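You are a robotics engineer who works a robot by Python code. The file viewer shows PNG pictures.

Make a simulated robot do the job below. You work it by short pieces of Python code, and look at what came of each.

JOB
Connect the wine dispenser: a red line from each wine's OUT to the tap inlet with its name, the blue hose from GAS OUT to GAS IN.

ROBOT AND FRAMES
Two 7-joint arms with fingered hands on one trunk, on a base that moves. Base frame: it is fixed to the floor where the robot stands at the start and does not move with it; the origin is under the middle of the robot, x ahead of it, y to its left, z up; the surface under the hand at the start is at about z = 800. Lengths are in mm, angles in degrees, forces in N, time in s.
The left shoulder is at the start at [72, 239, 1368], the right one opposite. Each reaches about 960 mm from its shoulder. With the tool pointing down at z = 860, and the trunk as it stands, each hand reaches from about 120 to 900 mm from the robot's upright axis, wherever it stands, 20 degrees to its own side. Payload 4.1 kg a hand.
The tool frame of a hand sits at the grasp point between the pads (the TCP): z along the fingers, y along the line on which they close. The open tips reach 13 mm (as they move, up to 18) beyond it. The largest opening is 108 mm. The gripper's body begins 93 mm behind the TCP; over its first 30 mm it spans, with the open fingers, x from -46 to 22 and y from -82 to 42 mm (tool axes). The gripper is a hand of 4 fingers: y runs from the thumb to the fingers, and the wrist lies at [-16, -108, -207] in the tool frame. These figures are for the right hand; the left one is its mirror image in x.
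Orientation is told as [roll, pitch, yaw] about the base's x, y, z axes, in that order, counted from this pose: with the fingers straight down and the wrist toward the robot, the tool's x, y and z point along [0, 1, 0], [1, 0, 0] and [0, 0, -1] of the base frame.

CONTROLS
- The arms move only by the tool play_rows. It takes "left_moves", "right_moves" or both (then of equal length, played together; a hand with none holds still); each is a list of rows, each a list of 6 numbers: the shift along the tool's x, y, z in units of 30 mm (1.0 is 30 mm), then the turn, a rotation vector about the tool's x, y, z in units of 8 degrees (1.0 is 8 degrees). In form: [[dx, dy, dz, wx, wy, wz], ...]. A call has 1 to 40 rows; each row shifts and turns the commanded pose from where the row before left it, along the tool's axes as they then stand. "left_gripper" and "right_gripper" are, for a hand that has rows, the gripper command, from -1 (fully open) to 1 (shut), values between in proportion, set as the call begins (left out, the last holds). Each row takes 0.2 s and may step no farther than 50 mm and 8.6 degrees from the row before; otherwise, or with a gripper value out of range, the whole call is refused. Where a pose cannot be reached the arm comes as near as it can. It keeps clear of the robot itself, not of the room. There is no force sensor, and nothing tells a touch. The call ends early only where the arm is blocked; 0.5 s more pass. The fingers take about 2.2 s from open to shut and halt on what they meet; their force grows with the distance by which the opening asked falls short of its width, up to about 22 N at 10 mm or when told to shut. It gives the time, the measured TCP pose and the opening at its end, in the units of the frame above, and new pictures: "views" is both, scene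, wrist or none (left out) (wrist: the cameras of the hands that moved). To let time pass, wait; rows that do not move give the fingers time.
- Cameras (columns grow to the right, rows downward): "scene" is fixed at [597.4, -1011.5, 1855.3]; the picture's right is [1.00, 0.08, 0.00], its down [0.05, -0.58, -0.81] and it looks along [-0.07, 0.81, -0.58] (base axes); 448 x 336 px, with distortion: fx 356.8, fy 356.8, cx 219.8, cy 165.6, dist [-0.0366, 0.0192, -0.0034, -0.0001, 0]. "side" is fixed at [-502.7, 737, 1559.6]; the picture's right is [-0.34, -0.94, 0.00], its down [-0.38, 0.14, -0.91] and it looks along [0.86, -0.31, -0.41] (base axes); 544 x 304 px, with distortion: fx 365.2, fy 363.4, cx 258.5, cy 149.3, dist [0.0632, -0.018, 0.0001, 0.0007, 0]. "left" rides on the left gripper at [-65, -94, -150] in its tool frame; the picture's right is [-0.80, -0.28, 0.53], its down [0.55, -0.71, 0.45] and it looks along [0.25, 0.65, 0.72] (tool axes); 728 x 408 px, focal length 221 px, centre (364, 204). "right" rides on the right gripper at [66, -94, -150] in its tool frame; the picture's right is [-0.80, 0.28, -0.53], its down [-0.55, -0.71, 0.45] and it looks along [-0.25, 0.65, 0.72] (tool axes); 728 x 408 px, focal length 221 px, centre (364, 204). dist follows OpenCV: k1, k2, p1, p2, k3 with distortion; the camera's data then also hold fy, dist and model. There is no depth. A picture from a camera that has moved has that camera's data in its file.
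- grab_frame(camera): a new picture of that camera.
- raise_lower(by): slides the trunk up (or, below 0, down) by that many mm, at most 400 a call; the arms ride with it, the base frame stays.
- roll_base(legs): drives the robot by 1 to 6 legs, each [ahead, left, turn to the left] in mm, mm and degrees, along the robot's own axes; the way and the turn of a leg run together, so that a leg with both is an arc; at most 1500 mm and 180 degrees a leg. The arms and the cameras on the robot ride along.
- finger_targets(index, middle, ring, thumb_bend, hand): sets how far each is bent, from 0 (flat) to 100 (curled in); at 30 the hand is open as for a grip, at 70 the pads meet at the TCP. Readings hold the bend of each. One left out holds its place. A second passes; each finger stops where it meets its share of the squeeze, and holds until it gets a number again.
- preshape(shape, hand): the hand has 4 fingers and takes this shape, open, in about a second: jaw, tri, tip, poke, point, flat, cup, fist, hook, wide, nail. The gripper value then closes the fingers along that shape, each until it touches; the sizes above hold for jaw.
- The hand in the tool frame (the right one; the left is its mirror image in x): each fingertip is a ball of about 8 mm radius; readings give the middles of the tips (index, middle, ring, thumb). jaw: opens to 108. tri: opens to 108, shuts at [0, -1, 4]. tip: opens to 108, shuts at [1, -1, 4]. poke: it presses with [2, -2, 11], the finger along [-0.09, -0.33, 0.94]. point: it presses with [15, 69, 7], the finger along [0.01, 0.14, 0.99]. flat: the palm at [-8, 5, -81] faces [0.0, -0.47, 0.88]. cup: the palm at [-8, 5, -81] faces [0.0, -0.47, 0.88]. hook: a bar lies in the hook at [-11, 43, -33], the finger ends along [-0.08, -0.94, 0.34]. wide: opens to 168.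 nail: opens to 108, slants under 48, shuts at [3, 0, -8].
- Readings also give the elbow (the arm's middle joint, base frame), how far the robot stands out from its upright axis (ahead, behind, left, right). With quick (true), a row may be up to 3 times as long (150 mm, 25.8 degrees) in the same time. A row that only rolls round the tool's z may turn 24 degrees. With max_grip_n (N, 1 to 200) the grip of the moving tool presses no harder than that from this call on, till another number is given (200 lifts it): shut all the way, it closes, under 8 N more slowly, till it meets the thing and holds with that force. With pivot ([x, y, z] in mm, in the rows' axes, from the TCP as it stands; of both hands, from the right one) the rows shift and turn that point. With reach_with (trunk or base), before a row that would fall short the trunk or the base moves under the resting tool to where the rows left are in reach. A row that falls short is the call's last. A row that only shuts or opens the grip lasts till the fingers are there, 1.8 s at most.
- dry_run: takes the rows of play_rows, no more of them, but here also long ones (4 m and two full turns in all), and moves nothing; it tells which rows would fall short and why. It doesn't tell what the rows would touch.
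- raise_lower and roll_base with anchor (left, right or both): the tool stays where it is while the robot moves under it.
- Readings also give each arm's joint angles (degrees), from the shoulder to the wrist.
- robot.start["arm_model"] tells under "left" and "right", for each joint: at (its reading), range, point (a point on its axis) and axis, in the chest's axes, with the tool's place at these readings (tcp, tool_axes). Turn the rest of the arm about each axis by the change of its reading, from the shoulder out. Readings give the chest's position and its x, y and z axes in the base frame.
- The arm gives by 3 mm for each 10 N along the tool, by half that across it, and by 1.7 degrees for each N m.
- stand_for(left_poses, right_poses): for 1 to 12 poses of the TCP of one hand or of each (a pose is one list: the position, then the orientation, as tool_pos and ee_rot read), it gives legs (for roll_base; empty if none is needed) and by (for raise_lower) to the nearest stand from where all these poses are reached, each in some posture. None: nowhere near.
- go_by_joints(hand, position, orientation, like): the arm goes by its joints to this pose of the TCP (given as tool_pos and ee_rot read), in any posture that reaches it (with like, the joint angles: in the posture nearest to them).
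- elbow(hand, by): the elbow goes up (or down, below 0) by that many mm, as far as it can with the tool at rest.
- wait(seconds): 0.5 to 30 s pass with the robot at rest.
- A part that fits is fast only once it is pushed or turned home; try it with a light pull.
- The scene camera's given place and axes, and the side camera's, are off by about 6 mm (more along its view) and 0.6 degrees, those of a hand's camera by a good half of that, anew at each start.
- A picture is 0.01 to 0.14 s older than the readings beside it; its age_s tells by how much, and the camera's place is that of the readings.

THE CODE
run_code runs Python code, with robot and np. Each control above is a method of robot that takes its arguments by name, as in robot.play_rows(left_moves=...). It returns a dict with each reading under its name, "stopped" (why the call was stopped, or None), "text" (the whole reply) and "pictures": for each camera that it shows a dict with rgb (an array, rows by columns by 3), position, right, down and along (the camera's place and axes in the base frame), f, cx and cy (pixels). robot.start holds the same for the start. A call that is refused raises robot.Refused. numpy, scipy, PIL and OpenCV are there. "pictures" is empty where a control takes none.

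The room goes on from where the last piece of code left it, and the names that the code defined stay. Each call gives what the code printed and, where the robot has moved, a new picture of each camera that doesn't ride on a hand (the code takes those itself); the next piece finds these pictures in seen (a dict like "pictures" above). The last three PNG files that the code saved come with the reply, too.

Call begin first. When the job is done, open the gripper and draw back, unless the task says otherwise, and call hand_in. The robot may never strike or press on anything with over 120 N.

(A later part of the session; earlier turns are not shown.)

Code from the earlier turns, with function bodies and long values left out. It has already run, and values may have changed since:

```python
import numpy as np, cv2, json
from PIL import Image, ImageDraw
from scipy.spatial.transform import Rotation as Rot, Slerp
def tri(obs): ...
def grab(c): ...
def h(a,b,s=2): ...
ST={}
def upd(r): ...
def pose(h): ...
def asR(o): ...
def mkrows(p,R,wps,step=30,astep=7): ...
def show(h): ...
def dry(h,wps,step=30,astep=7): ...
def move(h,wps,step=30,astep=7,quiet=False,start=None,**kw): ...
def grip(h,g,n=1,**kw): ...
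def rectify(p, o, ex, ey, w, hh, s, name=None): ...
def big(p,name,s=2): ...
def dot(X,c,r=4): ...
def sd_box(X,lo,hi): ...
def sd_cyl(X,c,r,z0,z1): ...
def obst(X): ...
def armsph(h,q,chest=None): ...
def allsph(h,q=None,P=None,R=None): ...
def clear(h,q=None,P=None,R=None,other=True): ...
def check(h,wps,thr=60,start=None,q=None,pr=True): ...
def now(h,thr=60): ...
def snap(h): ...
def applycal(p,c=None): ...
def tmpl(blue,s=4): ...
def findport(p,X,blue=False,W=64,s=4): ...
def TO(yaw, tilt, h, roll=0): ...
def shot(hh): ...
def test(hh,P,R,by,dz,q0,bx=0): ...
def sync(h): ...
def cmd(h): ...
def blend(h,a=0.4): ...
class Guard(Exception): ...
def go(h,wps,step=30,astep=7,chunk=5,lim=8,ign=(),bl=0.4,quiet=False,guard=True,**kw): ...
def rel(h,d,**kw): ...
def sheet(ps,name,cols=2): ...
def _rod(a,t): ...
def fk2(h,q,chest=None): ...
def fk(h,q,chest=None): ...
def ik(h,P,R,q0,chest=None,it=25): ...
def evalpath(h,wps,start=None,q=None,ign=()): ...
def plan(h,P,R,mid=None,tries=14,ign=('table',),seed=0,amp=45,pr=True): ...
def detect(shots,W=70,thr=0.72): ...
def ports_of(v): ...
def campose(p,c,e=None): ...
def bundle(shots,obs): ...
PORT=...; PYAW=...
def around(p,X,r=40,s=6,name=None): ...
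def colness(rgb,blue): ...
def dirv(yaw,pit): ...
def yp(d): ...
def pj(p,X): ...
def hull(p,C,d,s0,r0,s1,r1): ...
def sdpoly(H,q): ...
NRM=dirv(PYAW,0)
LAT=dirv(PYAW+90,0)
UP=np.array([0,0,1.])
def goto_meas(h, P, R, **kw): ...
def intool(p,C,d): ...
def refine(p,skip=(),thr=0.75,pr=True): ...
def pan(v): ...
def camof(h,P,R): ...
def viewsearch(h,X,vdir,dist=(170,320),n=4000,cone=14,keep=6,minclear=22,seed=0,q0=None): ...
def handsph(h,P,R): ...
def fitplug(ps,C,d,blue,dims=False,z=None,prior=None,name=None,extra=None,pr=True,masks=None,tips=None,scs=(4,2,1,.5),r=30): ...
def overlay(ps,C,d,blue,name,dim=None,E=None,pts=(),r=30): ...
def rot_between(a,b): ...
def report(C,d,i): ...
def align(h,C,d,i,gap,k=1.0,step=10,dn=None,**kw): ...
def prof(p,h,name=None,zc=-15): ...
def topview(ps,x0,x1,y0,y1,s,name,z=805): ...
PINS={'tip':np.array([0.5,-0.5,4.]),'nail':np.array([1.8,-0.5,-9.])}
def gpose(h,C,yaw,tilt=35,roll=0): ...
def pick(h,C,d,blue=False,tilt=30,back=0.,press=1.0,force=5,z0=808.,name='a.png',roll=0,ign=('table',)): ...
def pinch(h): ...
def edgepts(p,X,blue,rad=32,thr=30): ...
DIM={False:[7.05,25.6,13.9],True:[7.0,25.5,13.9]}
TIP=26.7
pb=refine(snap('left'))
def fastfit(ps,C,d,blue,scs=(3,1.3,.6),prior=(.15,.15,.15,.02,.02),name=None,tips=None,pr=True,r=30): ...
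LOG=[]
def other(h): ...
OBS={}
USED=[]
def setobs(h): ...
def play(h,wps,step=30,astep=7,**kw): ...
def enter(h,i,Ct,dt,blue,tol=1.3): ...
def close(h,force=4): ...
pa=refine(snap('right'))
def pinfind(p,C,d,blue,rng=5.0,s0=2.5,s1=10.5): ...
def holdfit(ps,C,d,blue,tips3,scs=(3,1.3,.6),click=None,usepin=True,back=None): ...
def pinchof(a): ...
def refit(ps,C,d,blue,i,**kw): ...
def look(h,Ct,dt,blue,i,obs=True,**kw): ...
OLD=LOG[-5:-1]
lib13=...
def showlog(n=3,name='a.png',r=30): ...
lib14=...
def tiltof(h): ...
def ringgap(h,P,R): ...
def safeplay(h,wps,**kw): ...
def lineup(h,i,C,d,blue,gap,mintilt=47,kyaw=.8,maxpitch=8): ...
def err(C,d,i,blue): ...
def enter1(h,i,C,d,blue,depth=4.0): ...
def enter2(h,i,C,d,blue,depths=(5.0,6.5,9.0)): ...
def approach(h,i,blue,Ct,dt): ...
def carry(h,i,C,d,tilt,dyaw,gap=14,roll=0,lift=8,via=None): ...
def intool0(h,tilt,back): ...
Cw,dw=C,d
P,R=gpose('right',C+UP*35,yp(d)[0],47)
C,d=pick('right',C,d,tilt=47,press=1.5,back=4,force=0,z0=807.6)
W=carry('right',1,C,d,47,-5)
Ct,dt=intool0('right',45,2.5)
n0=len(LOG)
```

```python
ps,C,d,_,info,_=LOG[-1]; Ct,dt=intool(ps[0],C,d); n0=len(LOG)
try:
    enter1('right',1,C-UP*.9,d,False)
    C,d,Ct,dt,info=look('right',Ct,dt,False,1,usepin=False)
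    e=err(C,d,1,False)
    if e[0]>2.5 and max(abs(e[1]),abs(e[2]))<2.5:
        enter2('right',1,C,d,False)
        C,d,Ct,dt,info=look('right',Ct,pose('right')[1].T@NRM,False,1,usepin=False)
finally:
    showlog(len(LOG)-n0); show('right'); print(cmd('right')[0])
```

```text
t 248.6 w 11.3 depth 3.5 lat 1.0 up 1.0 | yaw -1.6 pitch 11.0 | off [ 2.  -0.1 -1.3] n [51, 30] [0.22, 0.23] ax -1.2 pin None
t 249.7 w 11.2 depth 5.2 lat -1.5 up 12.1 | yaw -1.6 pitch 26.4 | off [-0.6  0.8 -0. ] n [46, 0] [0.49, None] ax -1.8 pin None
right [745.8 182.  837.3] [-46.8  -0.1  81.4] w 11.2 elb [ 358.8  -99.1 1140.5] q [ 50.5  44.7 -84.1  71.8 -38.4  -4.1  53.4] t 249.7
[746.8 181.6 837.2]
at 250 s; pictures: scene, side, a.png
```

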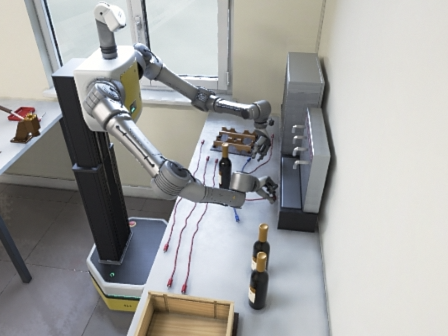

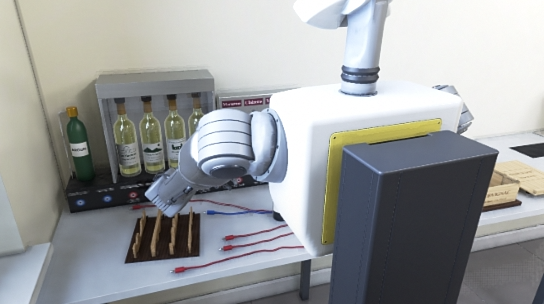

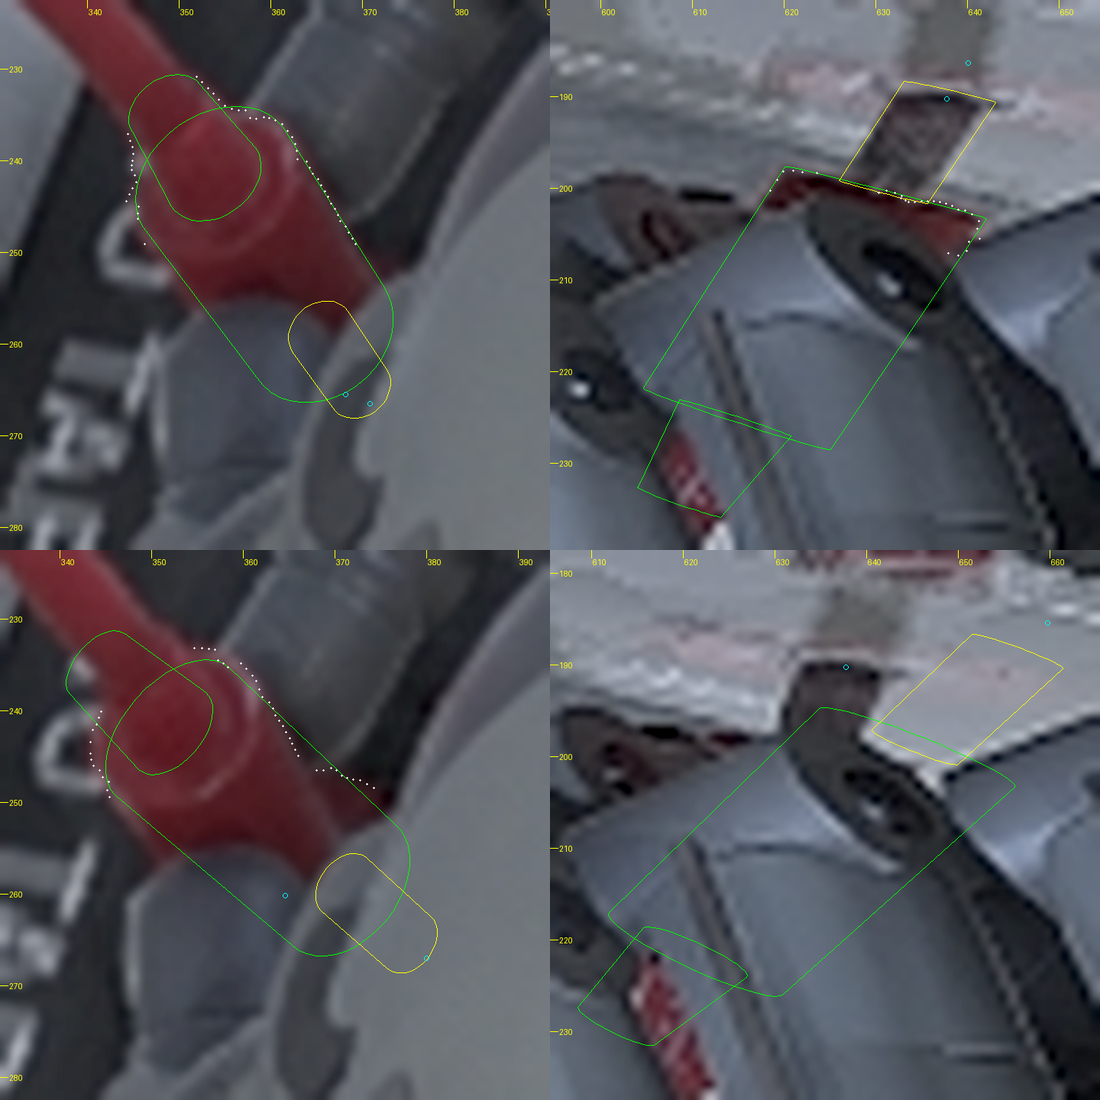

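```python
lib13=lib13.replace("""    Q=[edgepts(p,C,blue,rad=34,thr=THR[blue]) for p in ps]; mid,ay=tips3""","""    Q=[edgepts(p,C,blue,rad=34,thr=THR[blue]) for p in ps]; mid,ay=tips3
    for X in PORT:
        if len(Q[0]) and np.linalg.norm(X-C)<130: Q[0]=Q[0][sdpoly(hull(ps[0],X,NRM,0,15.3,.1,15.3),Q[0])>1.0]""")
lib13=lib13.replace("usepin=True,back=None):","usepin=True,port=None):").replace("            if click is not None: pri+=","            if port is not None: pri+=list(pan(x[:3]+d*((port-x[:3])@NRM)/(d@NRM)-port)[1:]*5)\n            if click is not None: pri+=")
open('lib13.py','w').write(lib13); exec(lib13)
Ct,dt=intool0('right',45,1.0); n0=len(LOG)
C,d,Ct,dt,info=look('right',Ct,dt,False,1,usepin=False,port=PORT[1])
showlog(1)
```

```text
t 249.7 w 11.2 depth 6.6 lat 0.2 up 0.3 | yaw 3.4 pitch 3.8 | off [-1.6  0.6 -3. ] n [41, 0] [0.34, None] ax -2.0 pin None
at 250 s; pictures: a.png
```

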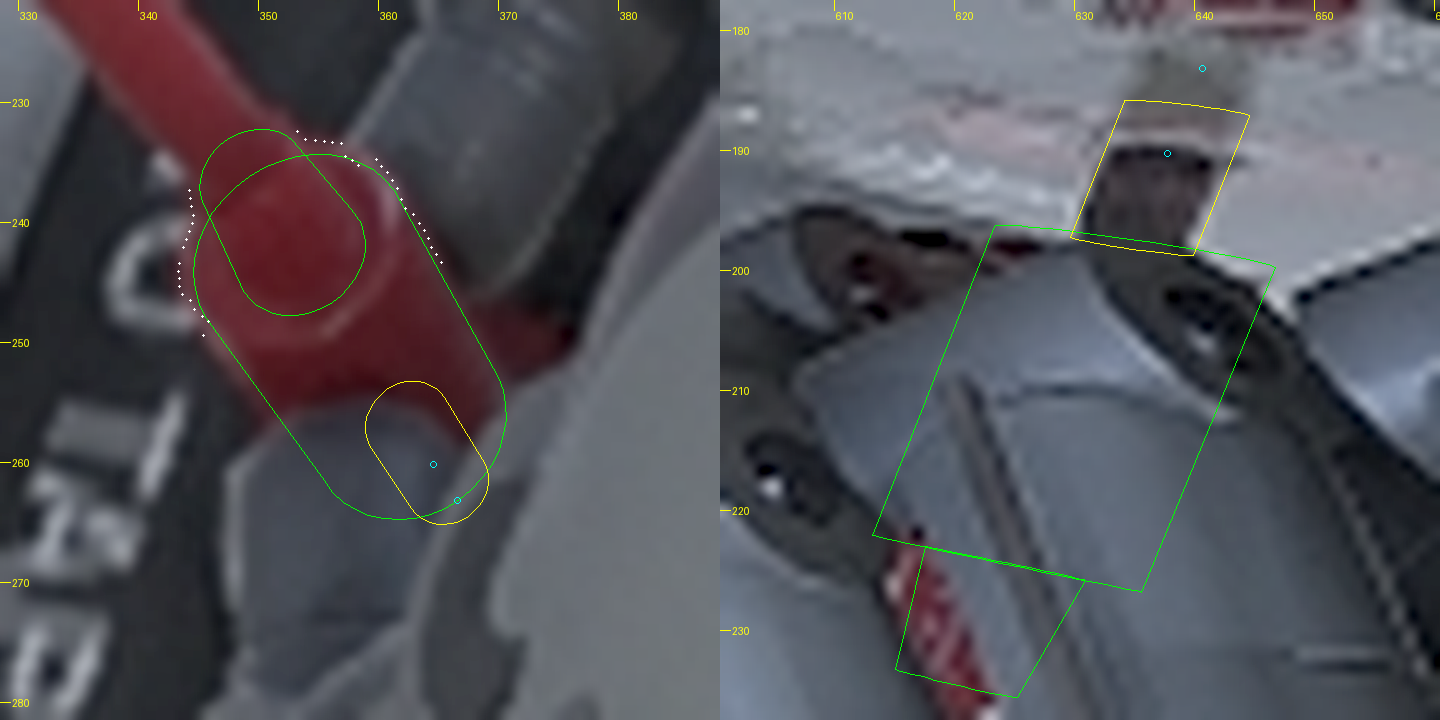

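```python
pc,Rc=cmd('right'); e=pan(C-PORT[1]); print(e)
Q=Rot.from_rotvec(-LAT*np.radians(5)).as_matrix(); c0=pinch('right')
p1=c0+Q@(pc-c0)-LAT*e[1]*.8-UP*e[2]*.9
play('right',[(p1,Q@Rc)],right_gripper=1.0,max_grip_n=20)
print(tiltof('right'),ST['right_grip_width'])
safeplay('right',[(p1+NRM*4,Q@Rc,2)])
C,d,Ct,dt,info=look('right',Ct,pose('right')[1].T@NRM,False,1,usepin=False,port=PORT[1]); showlog(1); show('right'); print(cmd('right')[0])
```

```text
[-20.   -1.2  -1.3]
51.999760019849084 8.7
t 251.3 w 9.8 depth 6.0 lat 0.0 up 0.1 | yaw -0.1 pitch 2.5 | off [-1.5 -0.5 -3.3] n [43, 0] [0.33, None] ax -0.2 pin None
right [746.4 184.  838.9] [-51.8  -0.3  81.6] w 9.8 elb [ 341.1  -97.7 1111.7] q [ 45.1  43.  -76.2  71.3 -43.2  -4.9  48.6] t 251.3
[751.2 182.2 839. ]
at 251 s; pictures: scene, side, a.png
```

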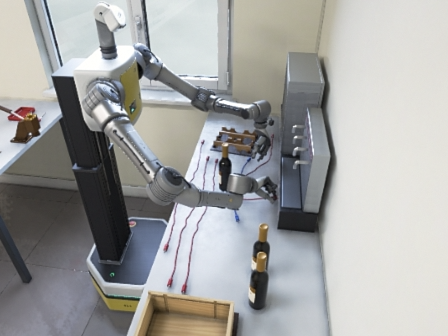

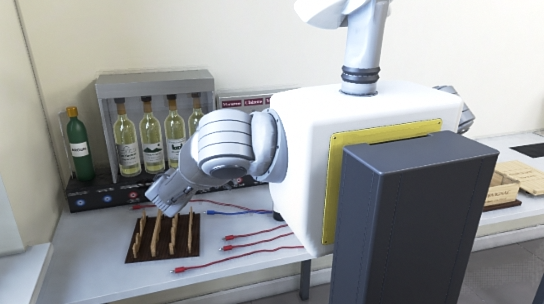

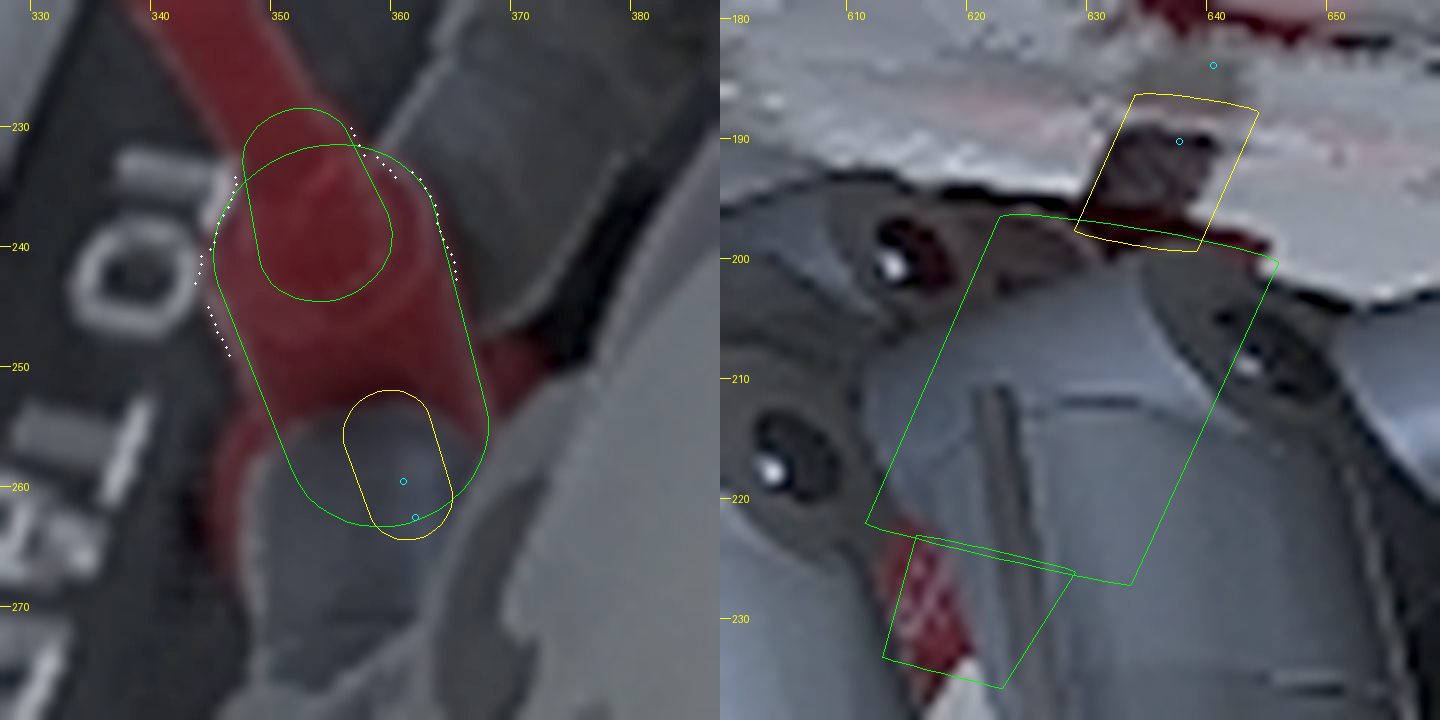

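```python
pc,Rc=cmd('right'); play('right',[(pc-NRM*4,Rc)])
grip('right',0.55); show('right')
C,d,Ct,dt,info=look('right',Ct,pose('right')[1].T@NRM,False,1,usepin=False,port=PORT[1]); showlog(1,'b.png')
pc,Rc=cmd('right'); play('right',[(pc-NRM*7-UP*2,Rc)])
a=refine(snap('right'),skip=(1,)); b=refine(snap('left'),skip=(1,))
C,d=fitplug([a,b],C,d,False,name='a.png',prior=[.1,.1,.1,.03,.03]); report(C,d,1); print(pan(C-PORT[1]), pan(pinchof(a)[0]-PORT[1]))
```

```text
right [746.1 181.6 838.5] [-51.8  -0.3  81.5] w 24.7 elb [ 339.3 -102.4 1110.4] q [ 45.1  43.3 -76.5  71.8 -43.1  -5.4  48.6] t 253.6
t 253.6 w 24.7 depth 6.8 lat 0.1 up 0.1 | yaw 2.5 pitch 1.8 | off [-1.2  0.9 -2.4] n [36, 9] [0.27, 0.27] ax -2.2 pin None
refine right [(0, 0.81), (3, 0.96), (4, 0.91), (5, 0.89)] e [-1.4 -0.1  0.4 -0.  -0.   0. ] res 0.6
refine left [(5, 0.83), (6, 0.8)] e [-1.  -0.8 -0.6 -0.   0.   0. ] res 0.7
plug [737.5 182.9 837.6] yaw/pitch [-11.8   1.1]  n [42, 56] med [0.47, 0.26]
tip rel port (n,lat,up) [ 7.6 -4.6 -2.2] yaw err -8.1 pitch 1.1
[-18.8  -0.8  -2.7] [-26.2  -2.2   1.1]
at 254 s; pictures: scene, side, b.png, a.png
```

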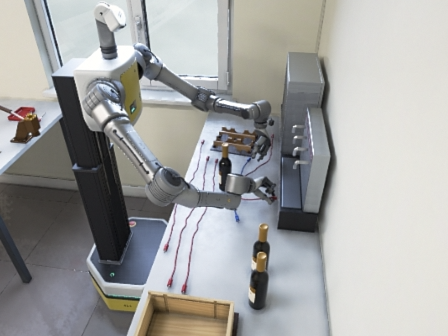

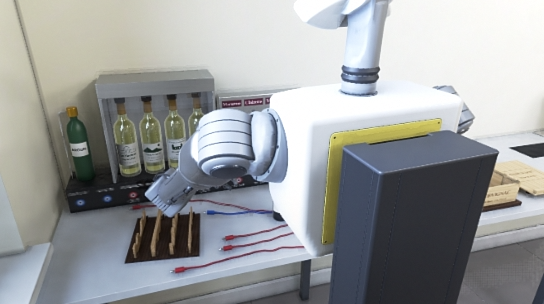

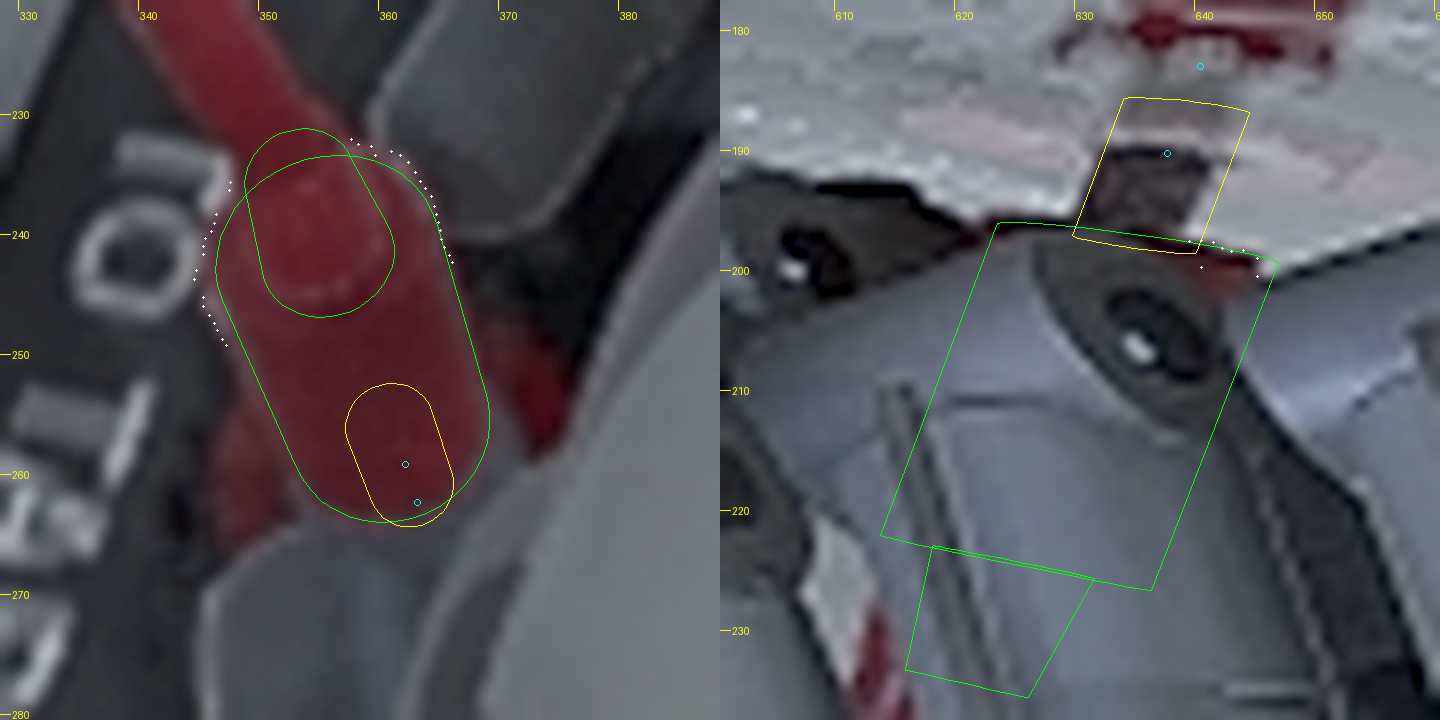

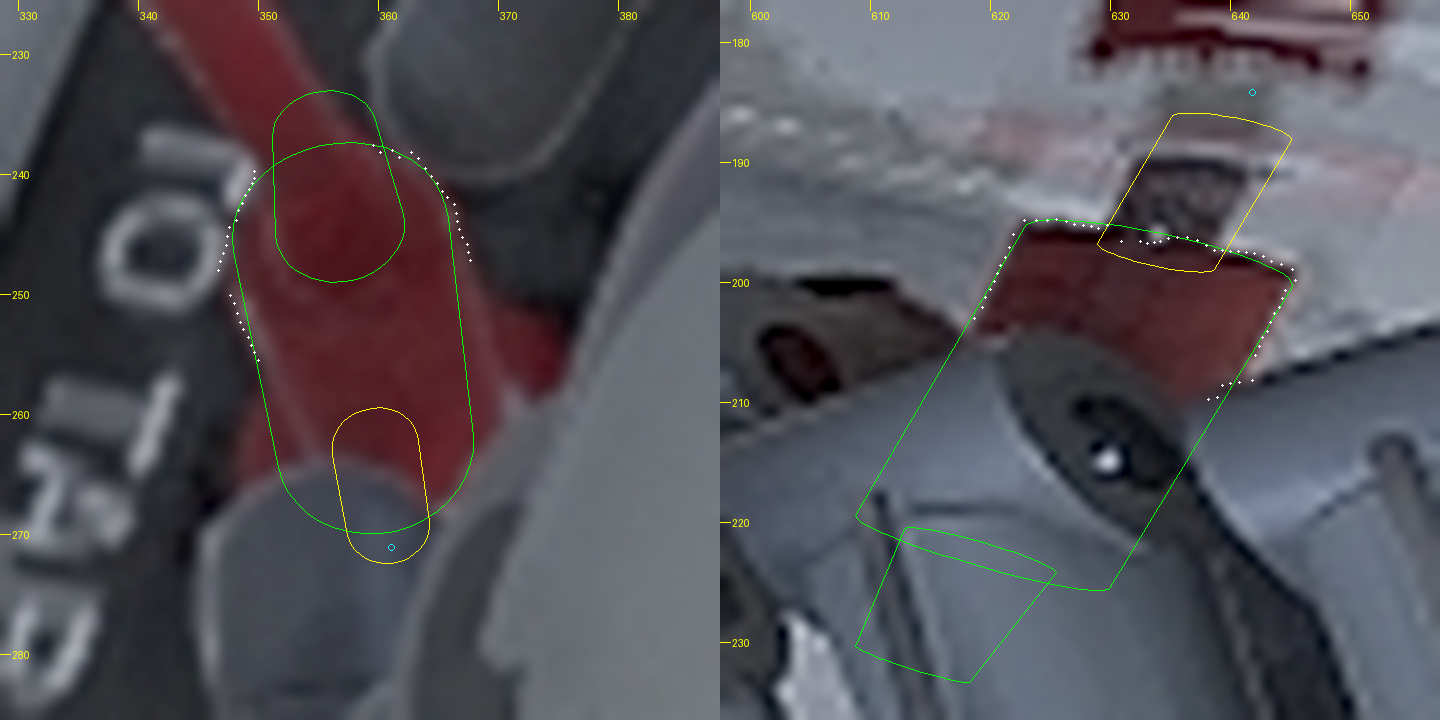

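```python
pc,Rc=cmd('right'); play('right',[(pc+NRM*2.7+LAT*1.8-UP*1.9,Rc)])
r=grip('right',1,n=2,max_grip_n=200); r=grip('right',1,n=2); print(r['right_grip_width'],r['right_fingertips']); show('right'); print(cmd('right')[0])
def obscrop(X,r=30,s=8):
    b=snap(OBSH); 
    for k in('position','right','down','along'): b[k]=OBS[k]
    im,_=around(b,X,r,s); return Image.fromarray((255*(np.array(im)/255.)**.75).astype(np.uint8))
OBSH='left'; ims=[obscrop(PORT[1]-NRM*10)]
for k in range(3):
    pc,Rc=cmd('right'); safeplay('right',[(pc+NRM*2,Rc)]); print(pan(pose('right')[0]-cmd('right')[0]),pan(pinchof(snap('right'))[0]-PORT[1]),ST['right_grip_width']); ims.append(obscrop(PORT[1]-NRM*10))
sheet(ims,'a.png',2)
```

```text
8.1 [[3.4, 11.5, -7.6], [-8.5, -2.5, -63.3], [-27.3, -3.9, -71.4], [0.8, -13.0, -9.2]]
right [741.5 185.1 834.5] [-51.8  -0.3  81.5] w 8.1 elb [ 337.6 -102.9 1110.8] q [ 44.9  43.3 -77.   72.5 -43.   -6.2  48.6] t 258.0
[743.1 184.6 835.1]
[-3.1  0.5 -0.5] [-22.7   1.8  -1.5] 8.0
[-4.6 -0.3  0.1] [-22.2   1.1  -0.9] 8.9
[-6.2  1.3  1.9] [-21.8   2.7   0.9] 9.5
at 260 s; pictures: scene, side, a.png
```

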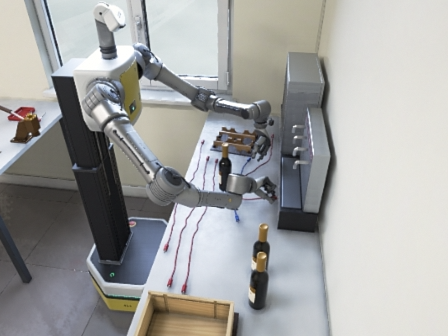

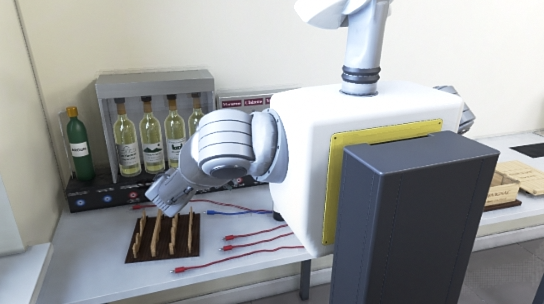

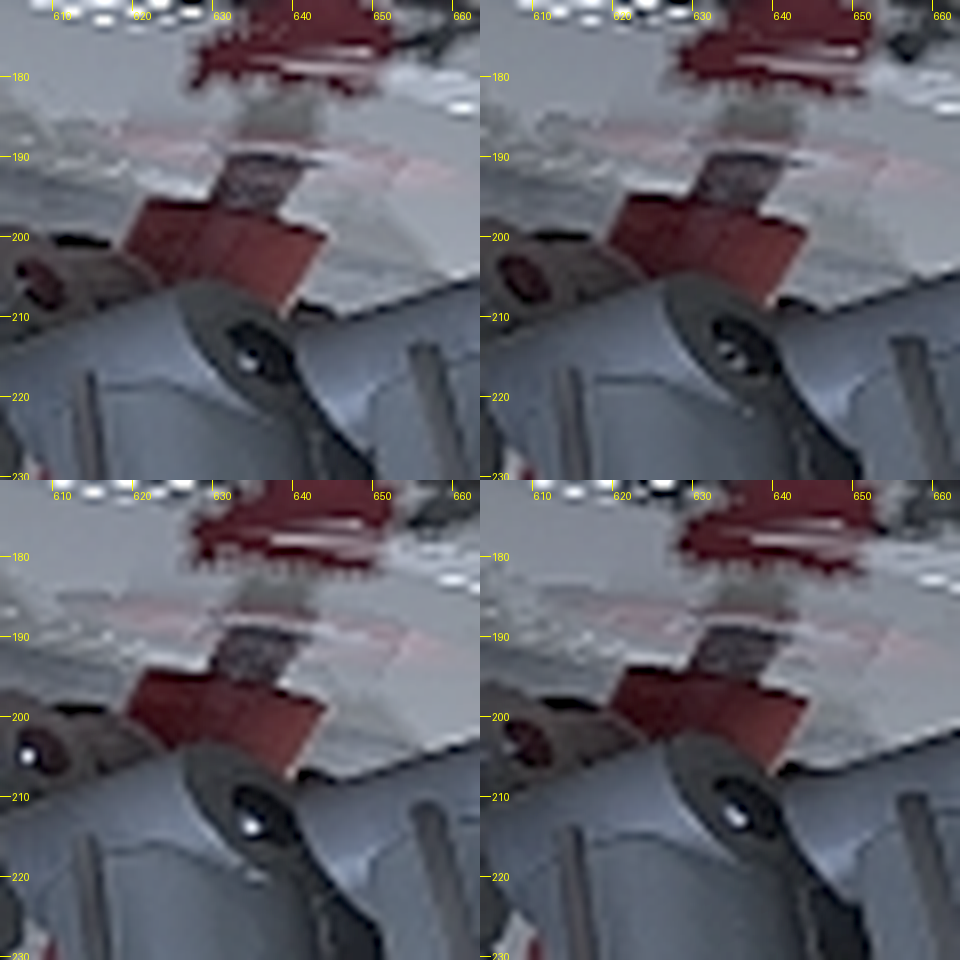

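```python
pc,Rc=cmd('right'); ims=[]
for dl,du in [(0,-1.5),(-1.5,-1.5),(-1.5,-3),(0,-3),(-3,-1.5),(-1,-1.5)]:
    play('right',[(pc+LAT*dl+UP*du,Rc)]); print((dl,du),pan(pose('right')[0]-cmd('right')[0]),pan(pinchof(snap('right'))[0]-PORT[1]),ST['right_grip_width']); ims.append(obscrop(PORT[1]-NRM*10))
sheet(ims,'a.png',3)
```

```text
(0, -1.5) [-5.8  1.5  3.2] [-21.4   2.8   0.7] 9.9
(-1.5, -1.5) [-5.8  2.9  3.1] [-21.4   2.7   0.6] 10.3
(-1.5, -3) [-5.8  2.8  4.5] [-21.4   2.6   0.5] 9.8
(0, -3) [-5.7  1.5  4.4] [-21.3   2.8   0.4] 9.9
(-3, -1.5) [-5.8  4.1  3. ] [-21.4   2.4   0.5] 9.7
(-1, -1.5) [-5.7  2.2  3. ] [-21.3   2.5   0.5] 9.9
at 264 s; pictures: scene, side, a.png
```

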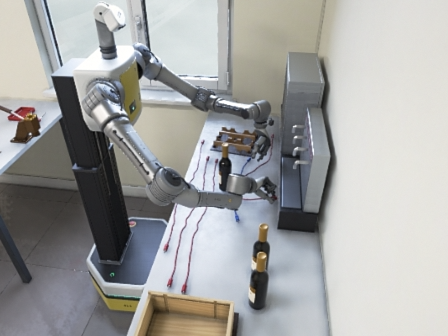

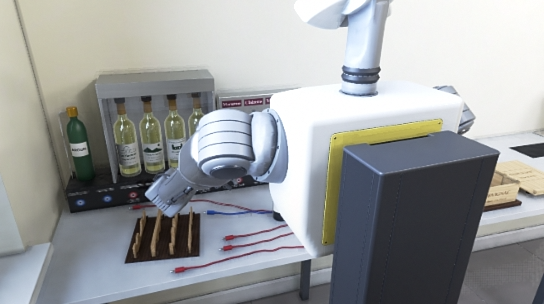

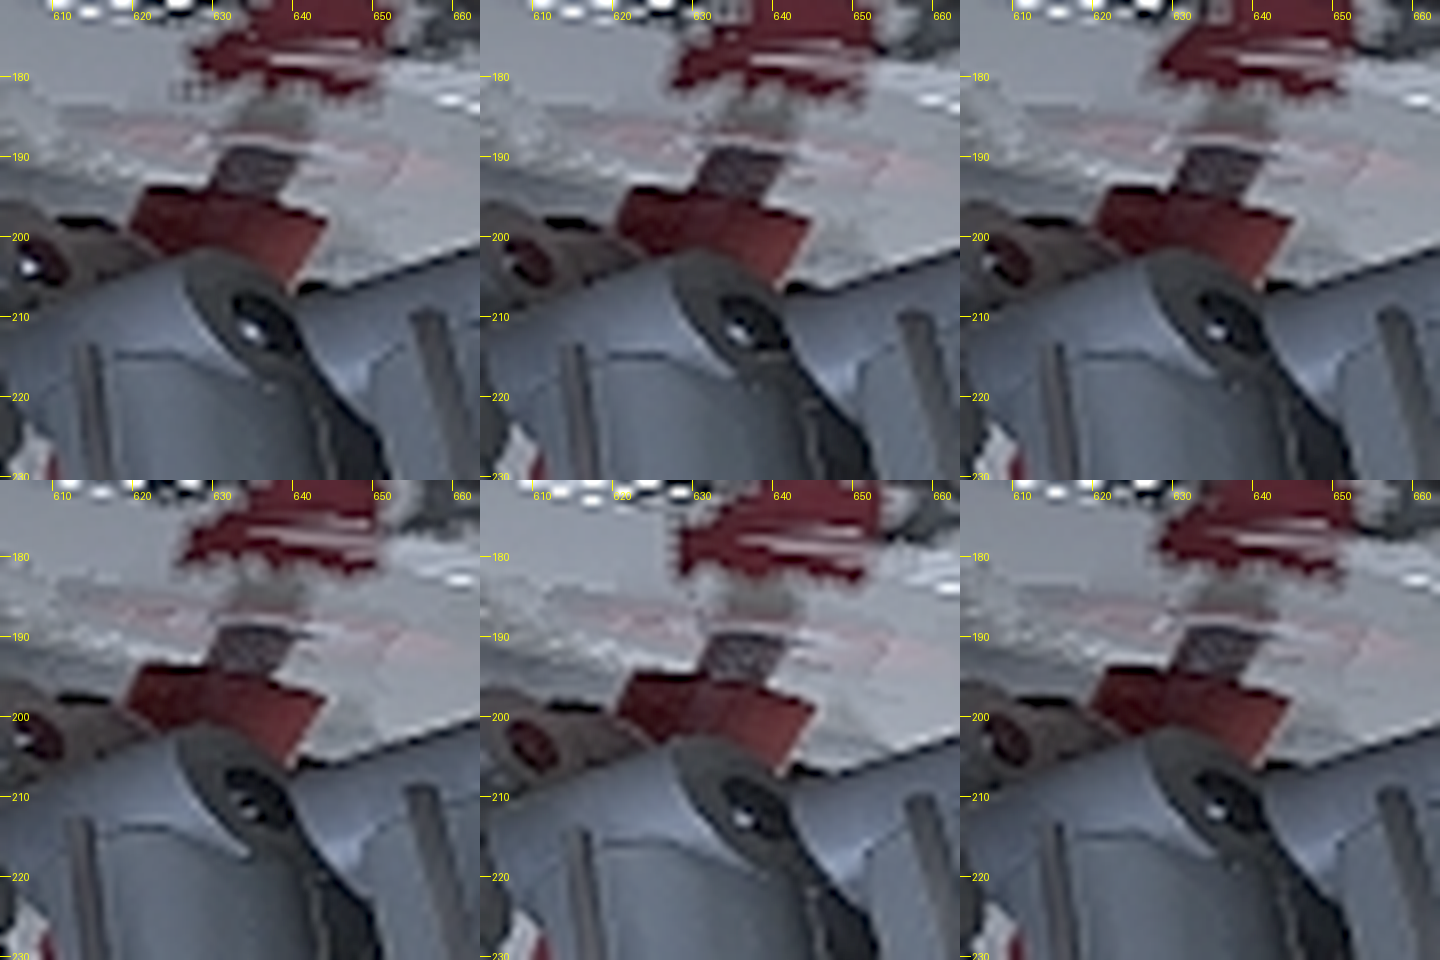

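```python
ims=[]
for dn,dl,du in [(0,1.5,0),(0,3,1.5),(0,1.5,3),(-6,1.5,0),(-8,1.5,0),(-10,1.5,0)]:
    play('right',[(pc+LAT*dl+UP*du+NRM*dn,Rc)]); print((dn,dl,du),pan(pose('right')[0]-cmd('right')[0]),pan(pinchof(snap('right'))[0]-PORT[1]),ST['right_grip_width']); ims.append(obscrop(PORT[1]-NRM*10))
sheet(ims,'a.png',3)
```

```text
(0, 1.5, 0) [-4.6 -0.8  2.4] [-20.2   2.1   1.4] 9.9
(0, 3, 1.5) [-4.7 -1.5  0.1] [-20.3   2.9   0.6] 9.7
(0, 1.5, 3) [-4.8  0.5  0.2] [-20.3   3.4   2.2] 9.7
(-6, 1.5, 0) [-0.1 -0.5  2.6] [-21.7   2.4   1.6] 9.4
(-8, 1.5, 0) [2.2 0.2 4.3] [-21.3   3.1   3.3] 9.2
(-10, 1.5, 0) [ 3.8 -1.6  2.4] [-21.8   1.3   1.4] 8.2
at 269 s; pictures: scene, side, a.png
```

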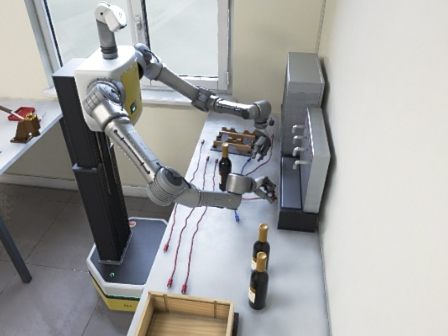

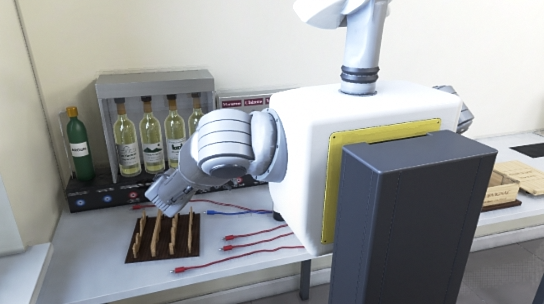

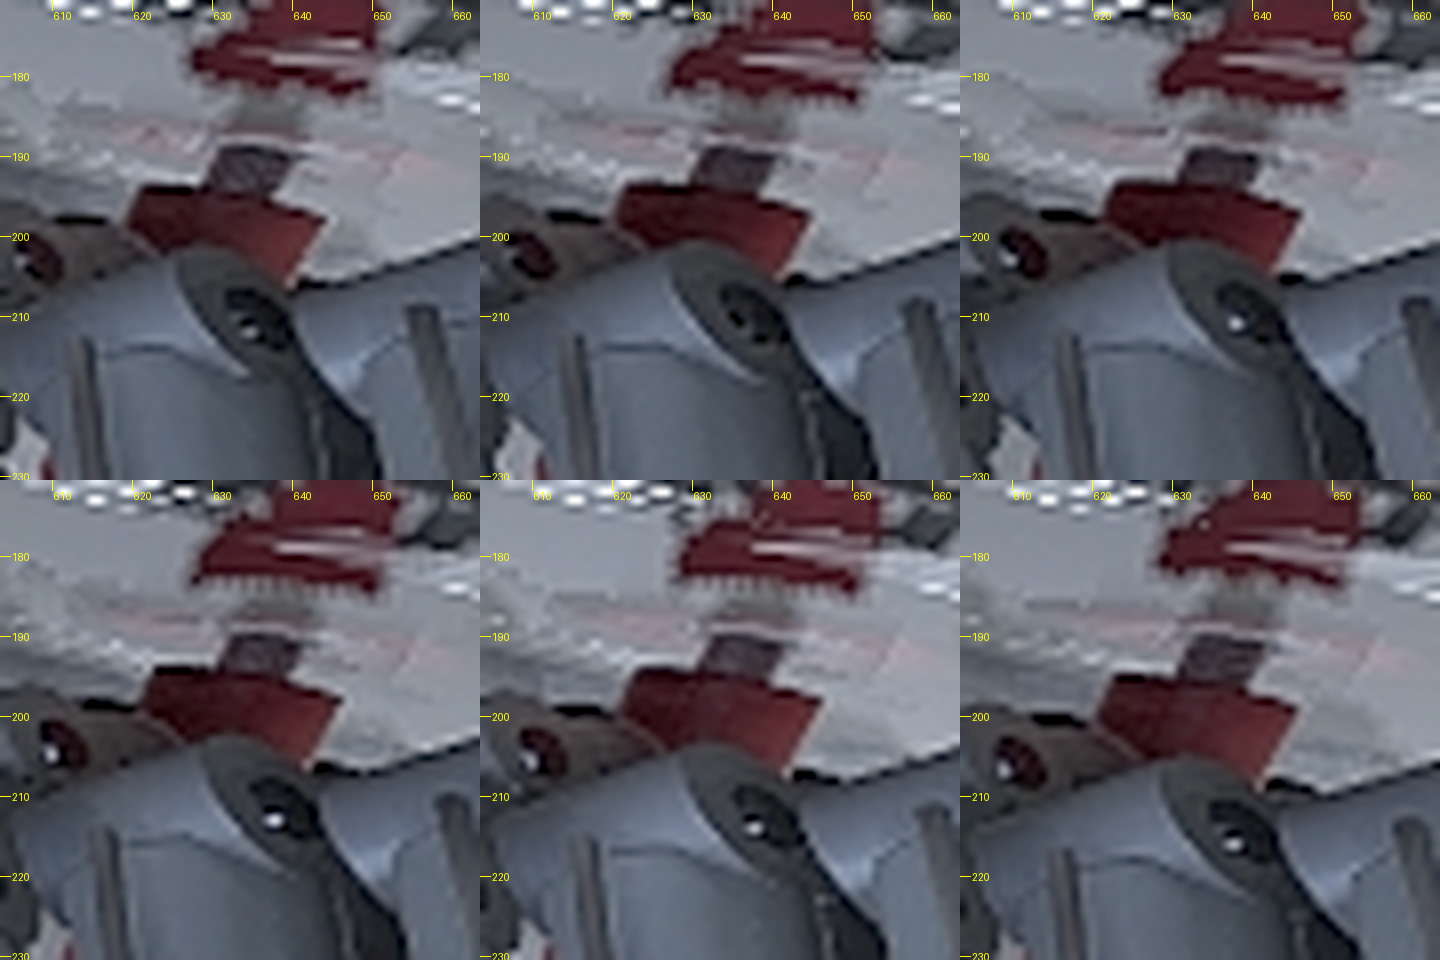

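```python
ims=[]
for dn,dl,du in [(-3,2,2),(0,2,2.2),(2,2,2.2),(3.5,2,2.2),(3.5,3.2,3.2),(3.5,1,3.2)]:
    safeplay('right',[(pc+LAT*dl+UP*du+NRM*dn,Rc)]); print((dn,dl,du),pan(pose('right')[0]-cmd('right')[0]),pan(pinchof(snap('right'))[0]-PORT[1]),ST['right_grip_width']); ims.append(obscrop(PORT[1]-NRM*10))
sheet(ims,'a.png',3)
```

```text
(-3, 2, 2) [-2.4 -1.2  0.9] [-21.    2.2   1.9] 9.6
(0, 2, 2.2) [-5.6 -1.5  0.7] [-21.1   1.9   1.9] 9.8
(2, 2, 2.2) [-5.2 -0.7  1.3] [-18.8   2.7   2.5] 11.2
(3.5, 2, 2.2) [-5.7 -0.6  3.2] [-17.8   2.8   4.4] 10.4
(3.5, 3.2, 3.2) [-5.7 -1.8  2.4] [-17.8   2.8   4.6] 10.5
(3.5, 1, 3.2) [-5.6  0.1  2.6] [-17.7   2.5   4.8] 10.4
at 273 s; pictures: scene, side, a.png
```

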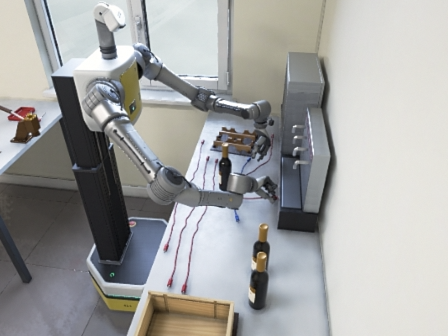

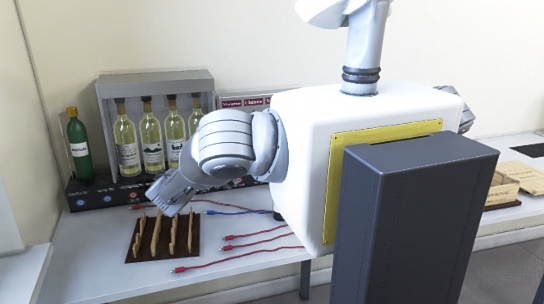

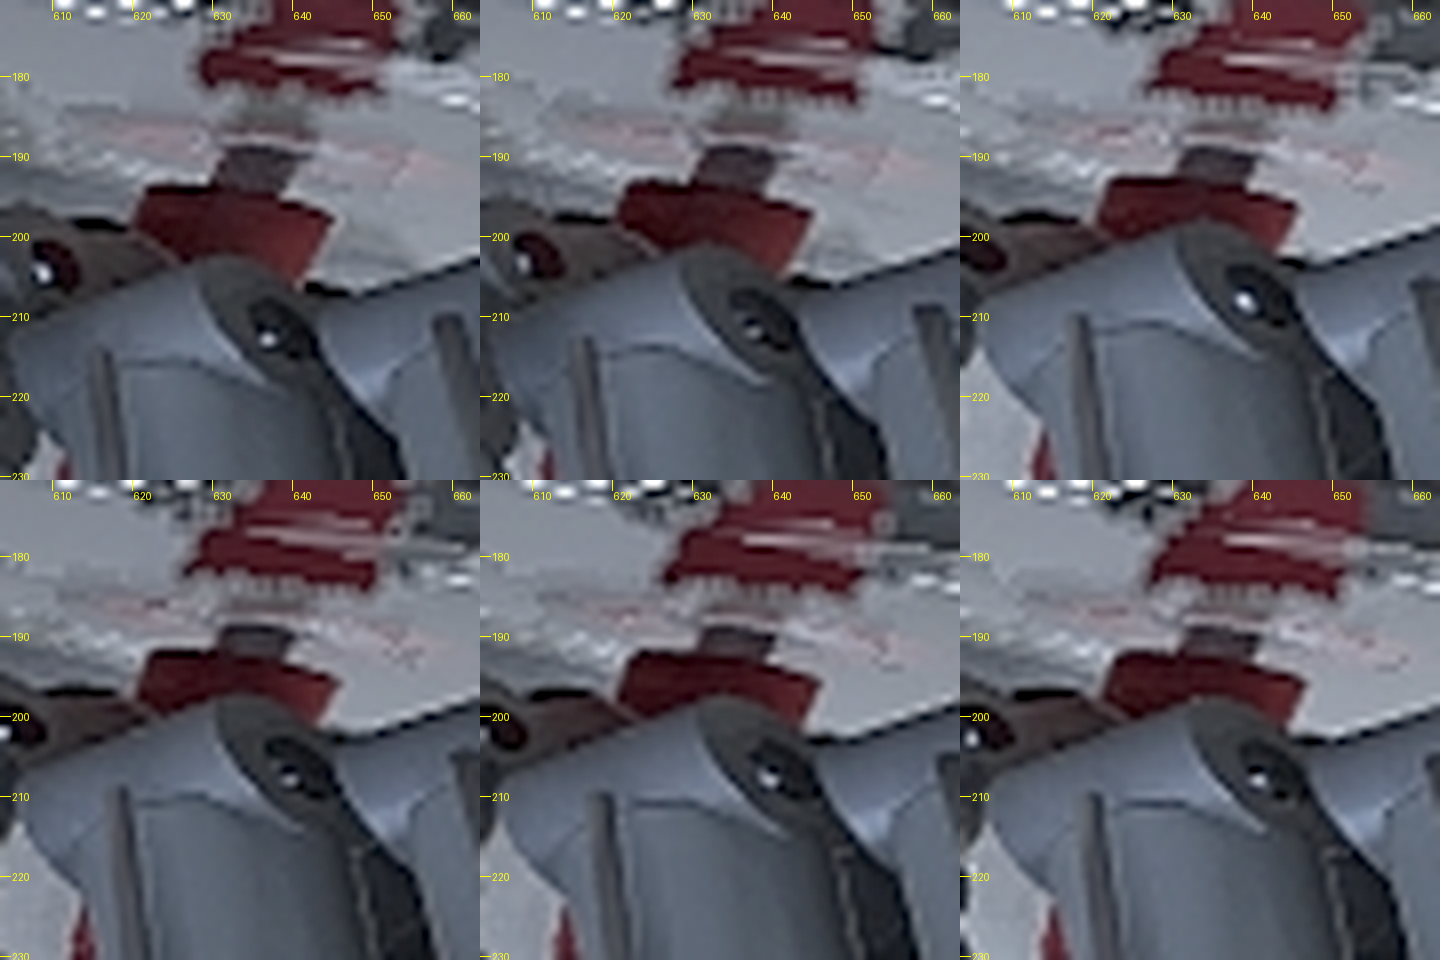

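```python
pc,Rc=cmd('right'); play('right',[(pc-NRM*5,Rc)])
grip('right',0.62)
def pinchpos(h,i,pr=True):
    a=snap(h); a['shape']=ST[h+'_shape']; refine(a,skip=(i,)+tuple(USED),pr=pr); return pan(pinchof(a)[0]-PORT[i]),a
def setpinch(h,i,tgt,n=2):
    for k in range(n):
        e,a=pinchpos(h,i,pr=False); v=np.array(tgt)-e; print('pinch at',e)
        if np.abs(v).max()<.7: break
        pc,Rc=cmd(h); safeplay(h,[(pc+NRM*v[0]+LAT*v[1]+UP*v[2],Rc)],step=8)
    return a
setpinch('right',1,[-37.5,0,0],3)
r=grip('right',1,n=2,max_grip_n=200); r=grip('right',1,n=2); print(r['right_grip_width'],r['right_fingertips'])
e,a=pinchpos('right',1); print(e,pan(pose('right')[0]-cmd('right')[0]))
overlay([a],PORT[1]-NRM*16.5,NRM,False,'b.png')
pc,Rc=cmd('right'); ims=[obscrop(PORT[1]-NRM*10)]
for dn in [5,8,10.5]:
    safeplay('right',[(pc+NRM*dn-UP*dn*.1,Rc)]); print(dn,pan(pose('right')[0]-cmd('right')[0]),pan(pinchof(snap('right'))[0]-PORT[1]),ST['right_grip_width']); ims.append(obscrop(PORT[1]-NRM*10))
sheet(ims,'a.png',2)
```

```text
pinch at [-18.6   2.5   2. ]
pinch at [-37.3   0.4   1.4]
pinch at [-38.2  -0.5  -0.8]
5.1 [[2.8, 10.9, -7.7], [-9.3, -2.3, -62.8], [-27.1, -4.1, -71.5], [1.2, -13.3, -8.5]]
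refine right [(3, 0.96), (4, 0.91)] e [ 0.1  0.1  0.2 -0.1  0.  -0. ] res 0.4
[-36.6   0.    0.6] [-1.2 -0.1  0.8]
5 [-5.6 -0.   1.2] [-36.1  -0.1   0.3] 6.0
8 [-5.  -0.6 -3.8] [-32.5  -0.7  -5. ] 3.9
10.5 [-7.9 -0.1 -3.3] [-32.8  -0.2  -4.8] 0.7
at 282 s; pictures: scene, side, b.png, a.png
```

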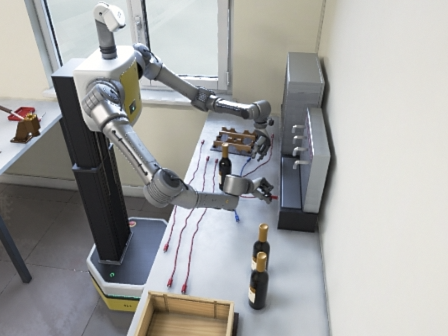

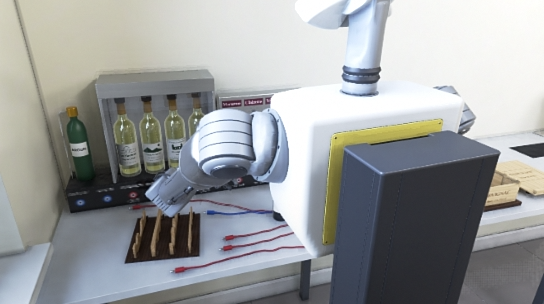

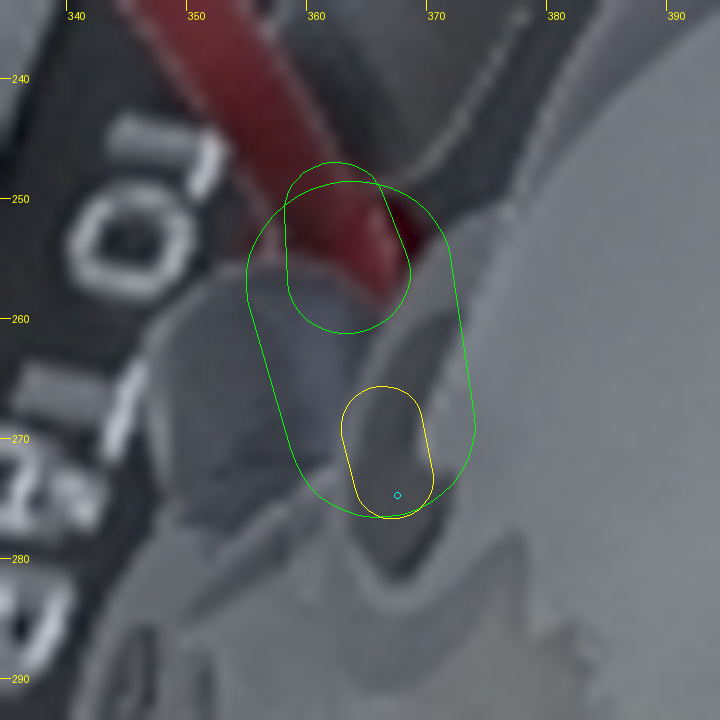

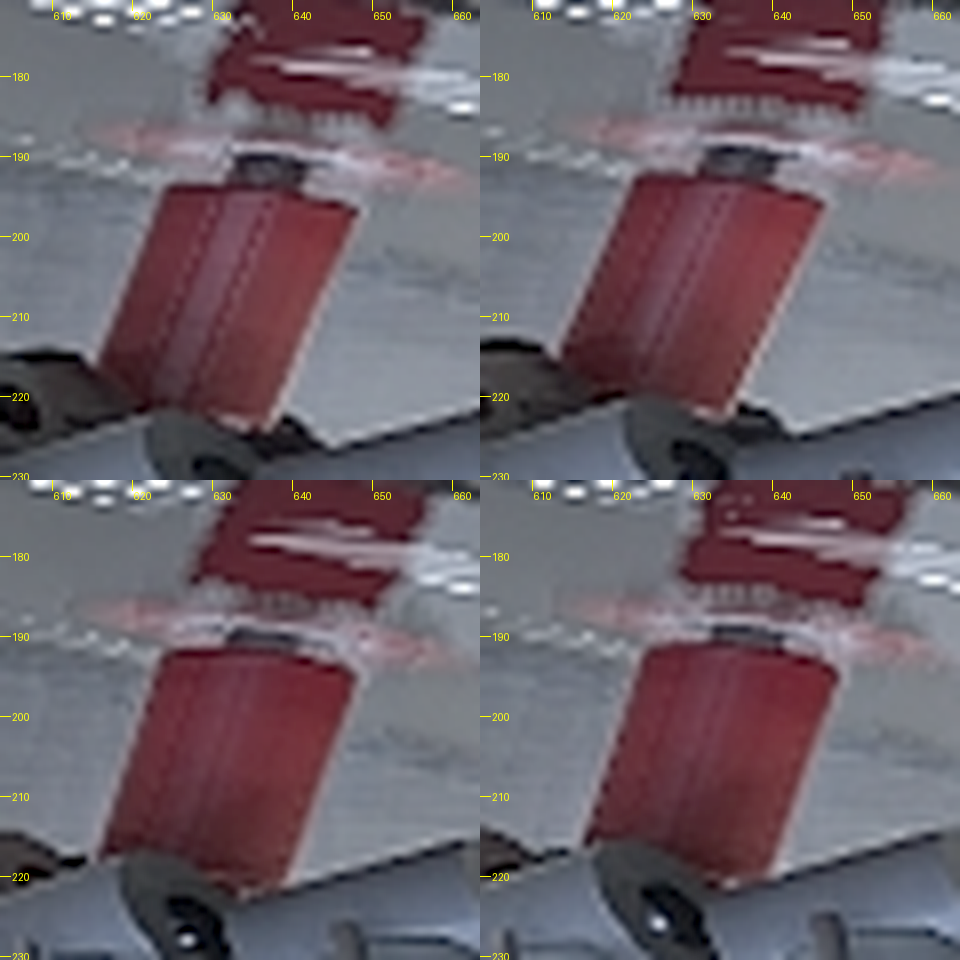

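```python
pc,Rc=cmd('right'); play('right',[(pc-NRM*9,Rc)])
grip('right',0.45); pc,Rc=cmd('right'); play('right',[(pc-NRM*6+UP*3,Rc)])
def seatfit(ps,i,blue,name='a.png',gap0=2,free=True):
    C=PORT[i]-NRM*(DIM[blue][1]/2+gap0)
    ex=lambda C,d: pan(C+d*((PORT[i]-C)@NRM)/(d@NRM)-PORT[i])[1:]*3
    C,d=fitplug(ps,C,NRM,blue,name=name,extra=ex,prior=[.05,.05,.05,.1,.1] if free else [.05,5,5,5,5],scs=(2,1,.5))
    print('gap %.1f'%(-(C-PORT[i])@NRM-DIM[blue][1]/2),'yaw %.1f pitch %.1f'%(yp(d)[0]-PYAW,yp(d)[1])); return C,d
a=refine(snap('right'),skip=(1,)); b=refine(snap('left'),skip=(1,))
for k in('position','right','down','along'): b[k]=OBS[k]
C,d=seatfit([a,b],1,False); big(a,'b.png')
```

```text
refine right [(0, 0.84), (3, 0.96), (4, 0.92)] e [-0.1 -0.2 -0.5 -0.   0.  -0. ] res 0.3
refine left [(2, 0.89), (3, 0.9), (4, 0.87), (5, 0.85), (6, 0.8), (7, 0.76)] e [-0.5 -1.6 -0.2  0.   0.  -0. ] res 0.7
plug [739.9 183.4 840.6] yaw/pitch [-2.6  0.2]  n [22, 128] med [0.16, 0.14]
gap 3.7 yaw 1.0 pitch 0.2
at 284 s; pictures: scene, side, a.png, b.png
```

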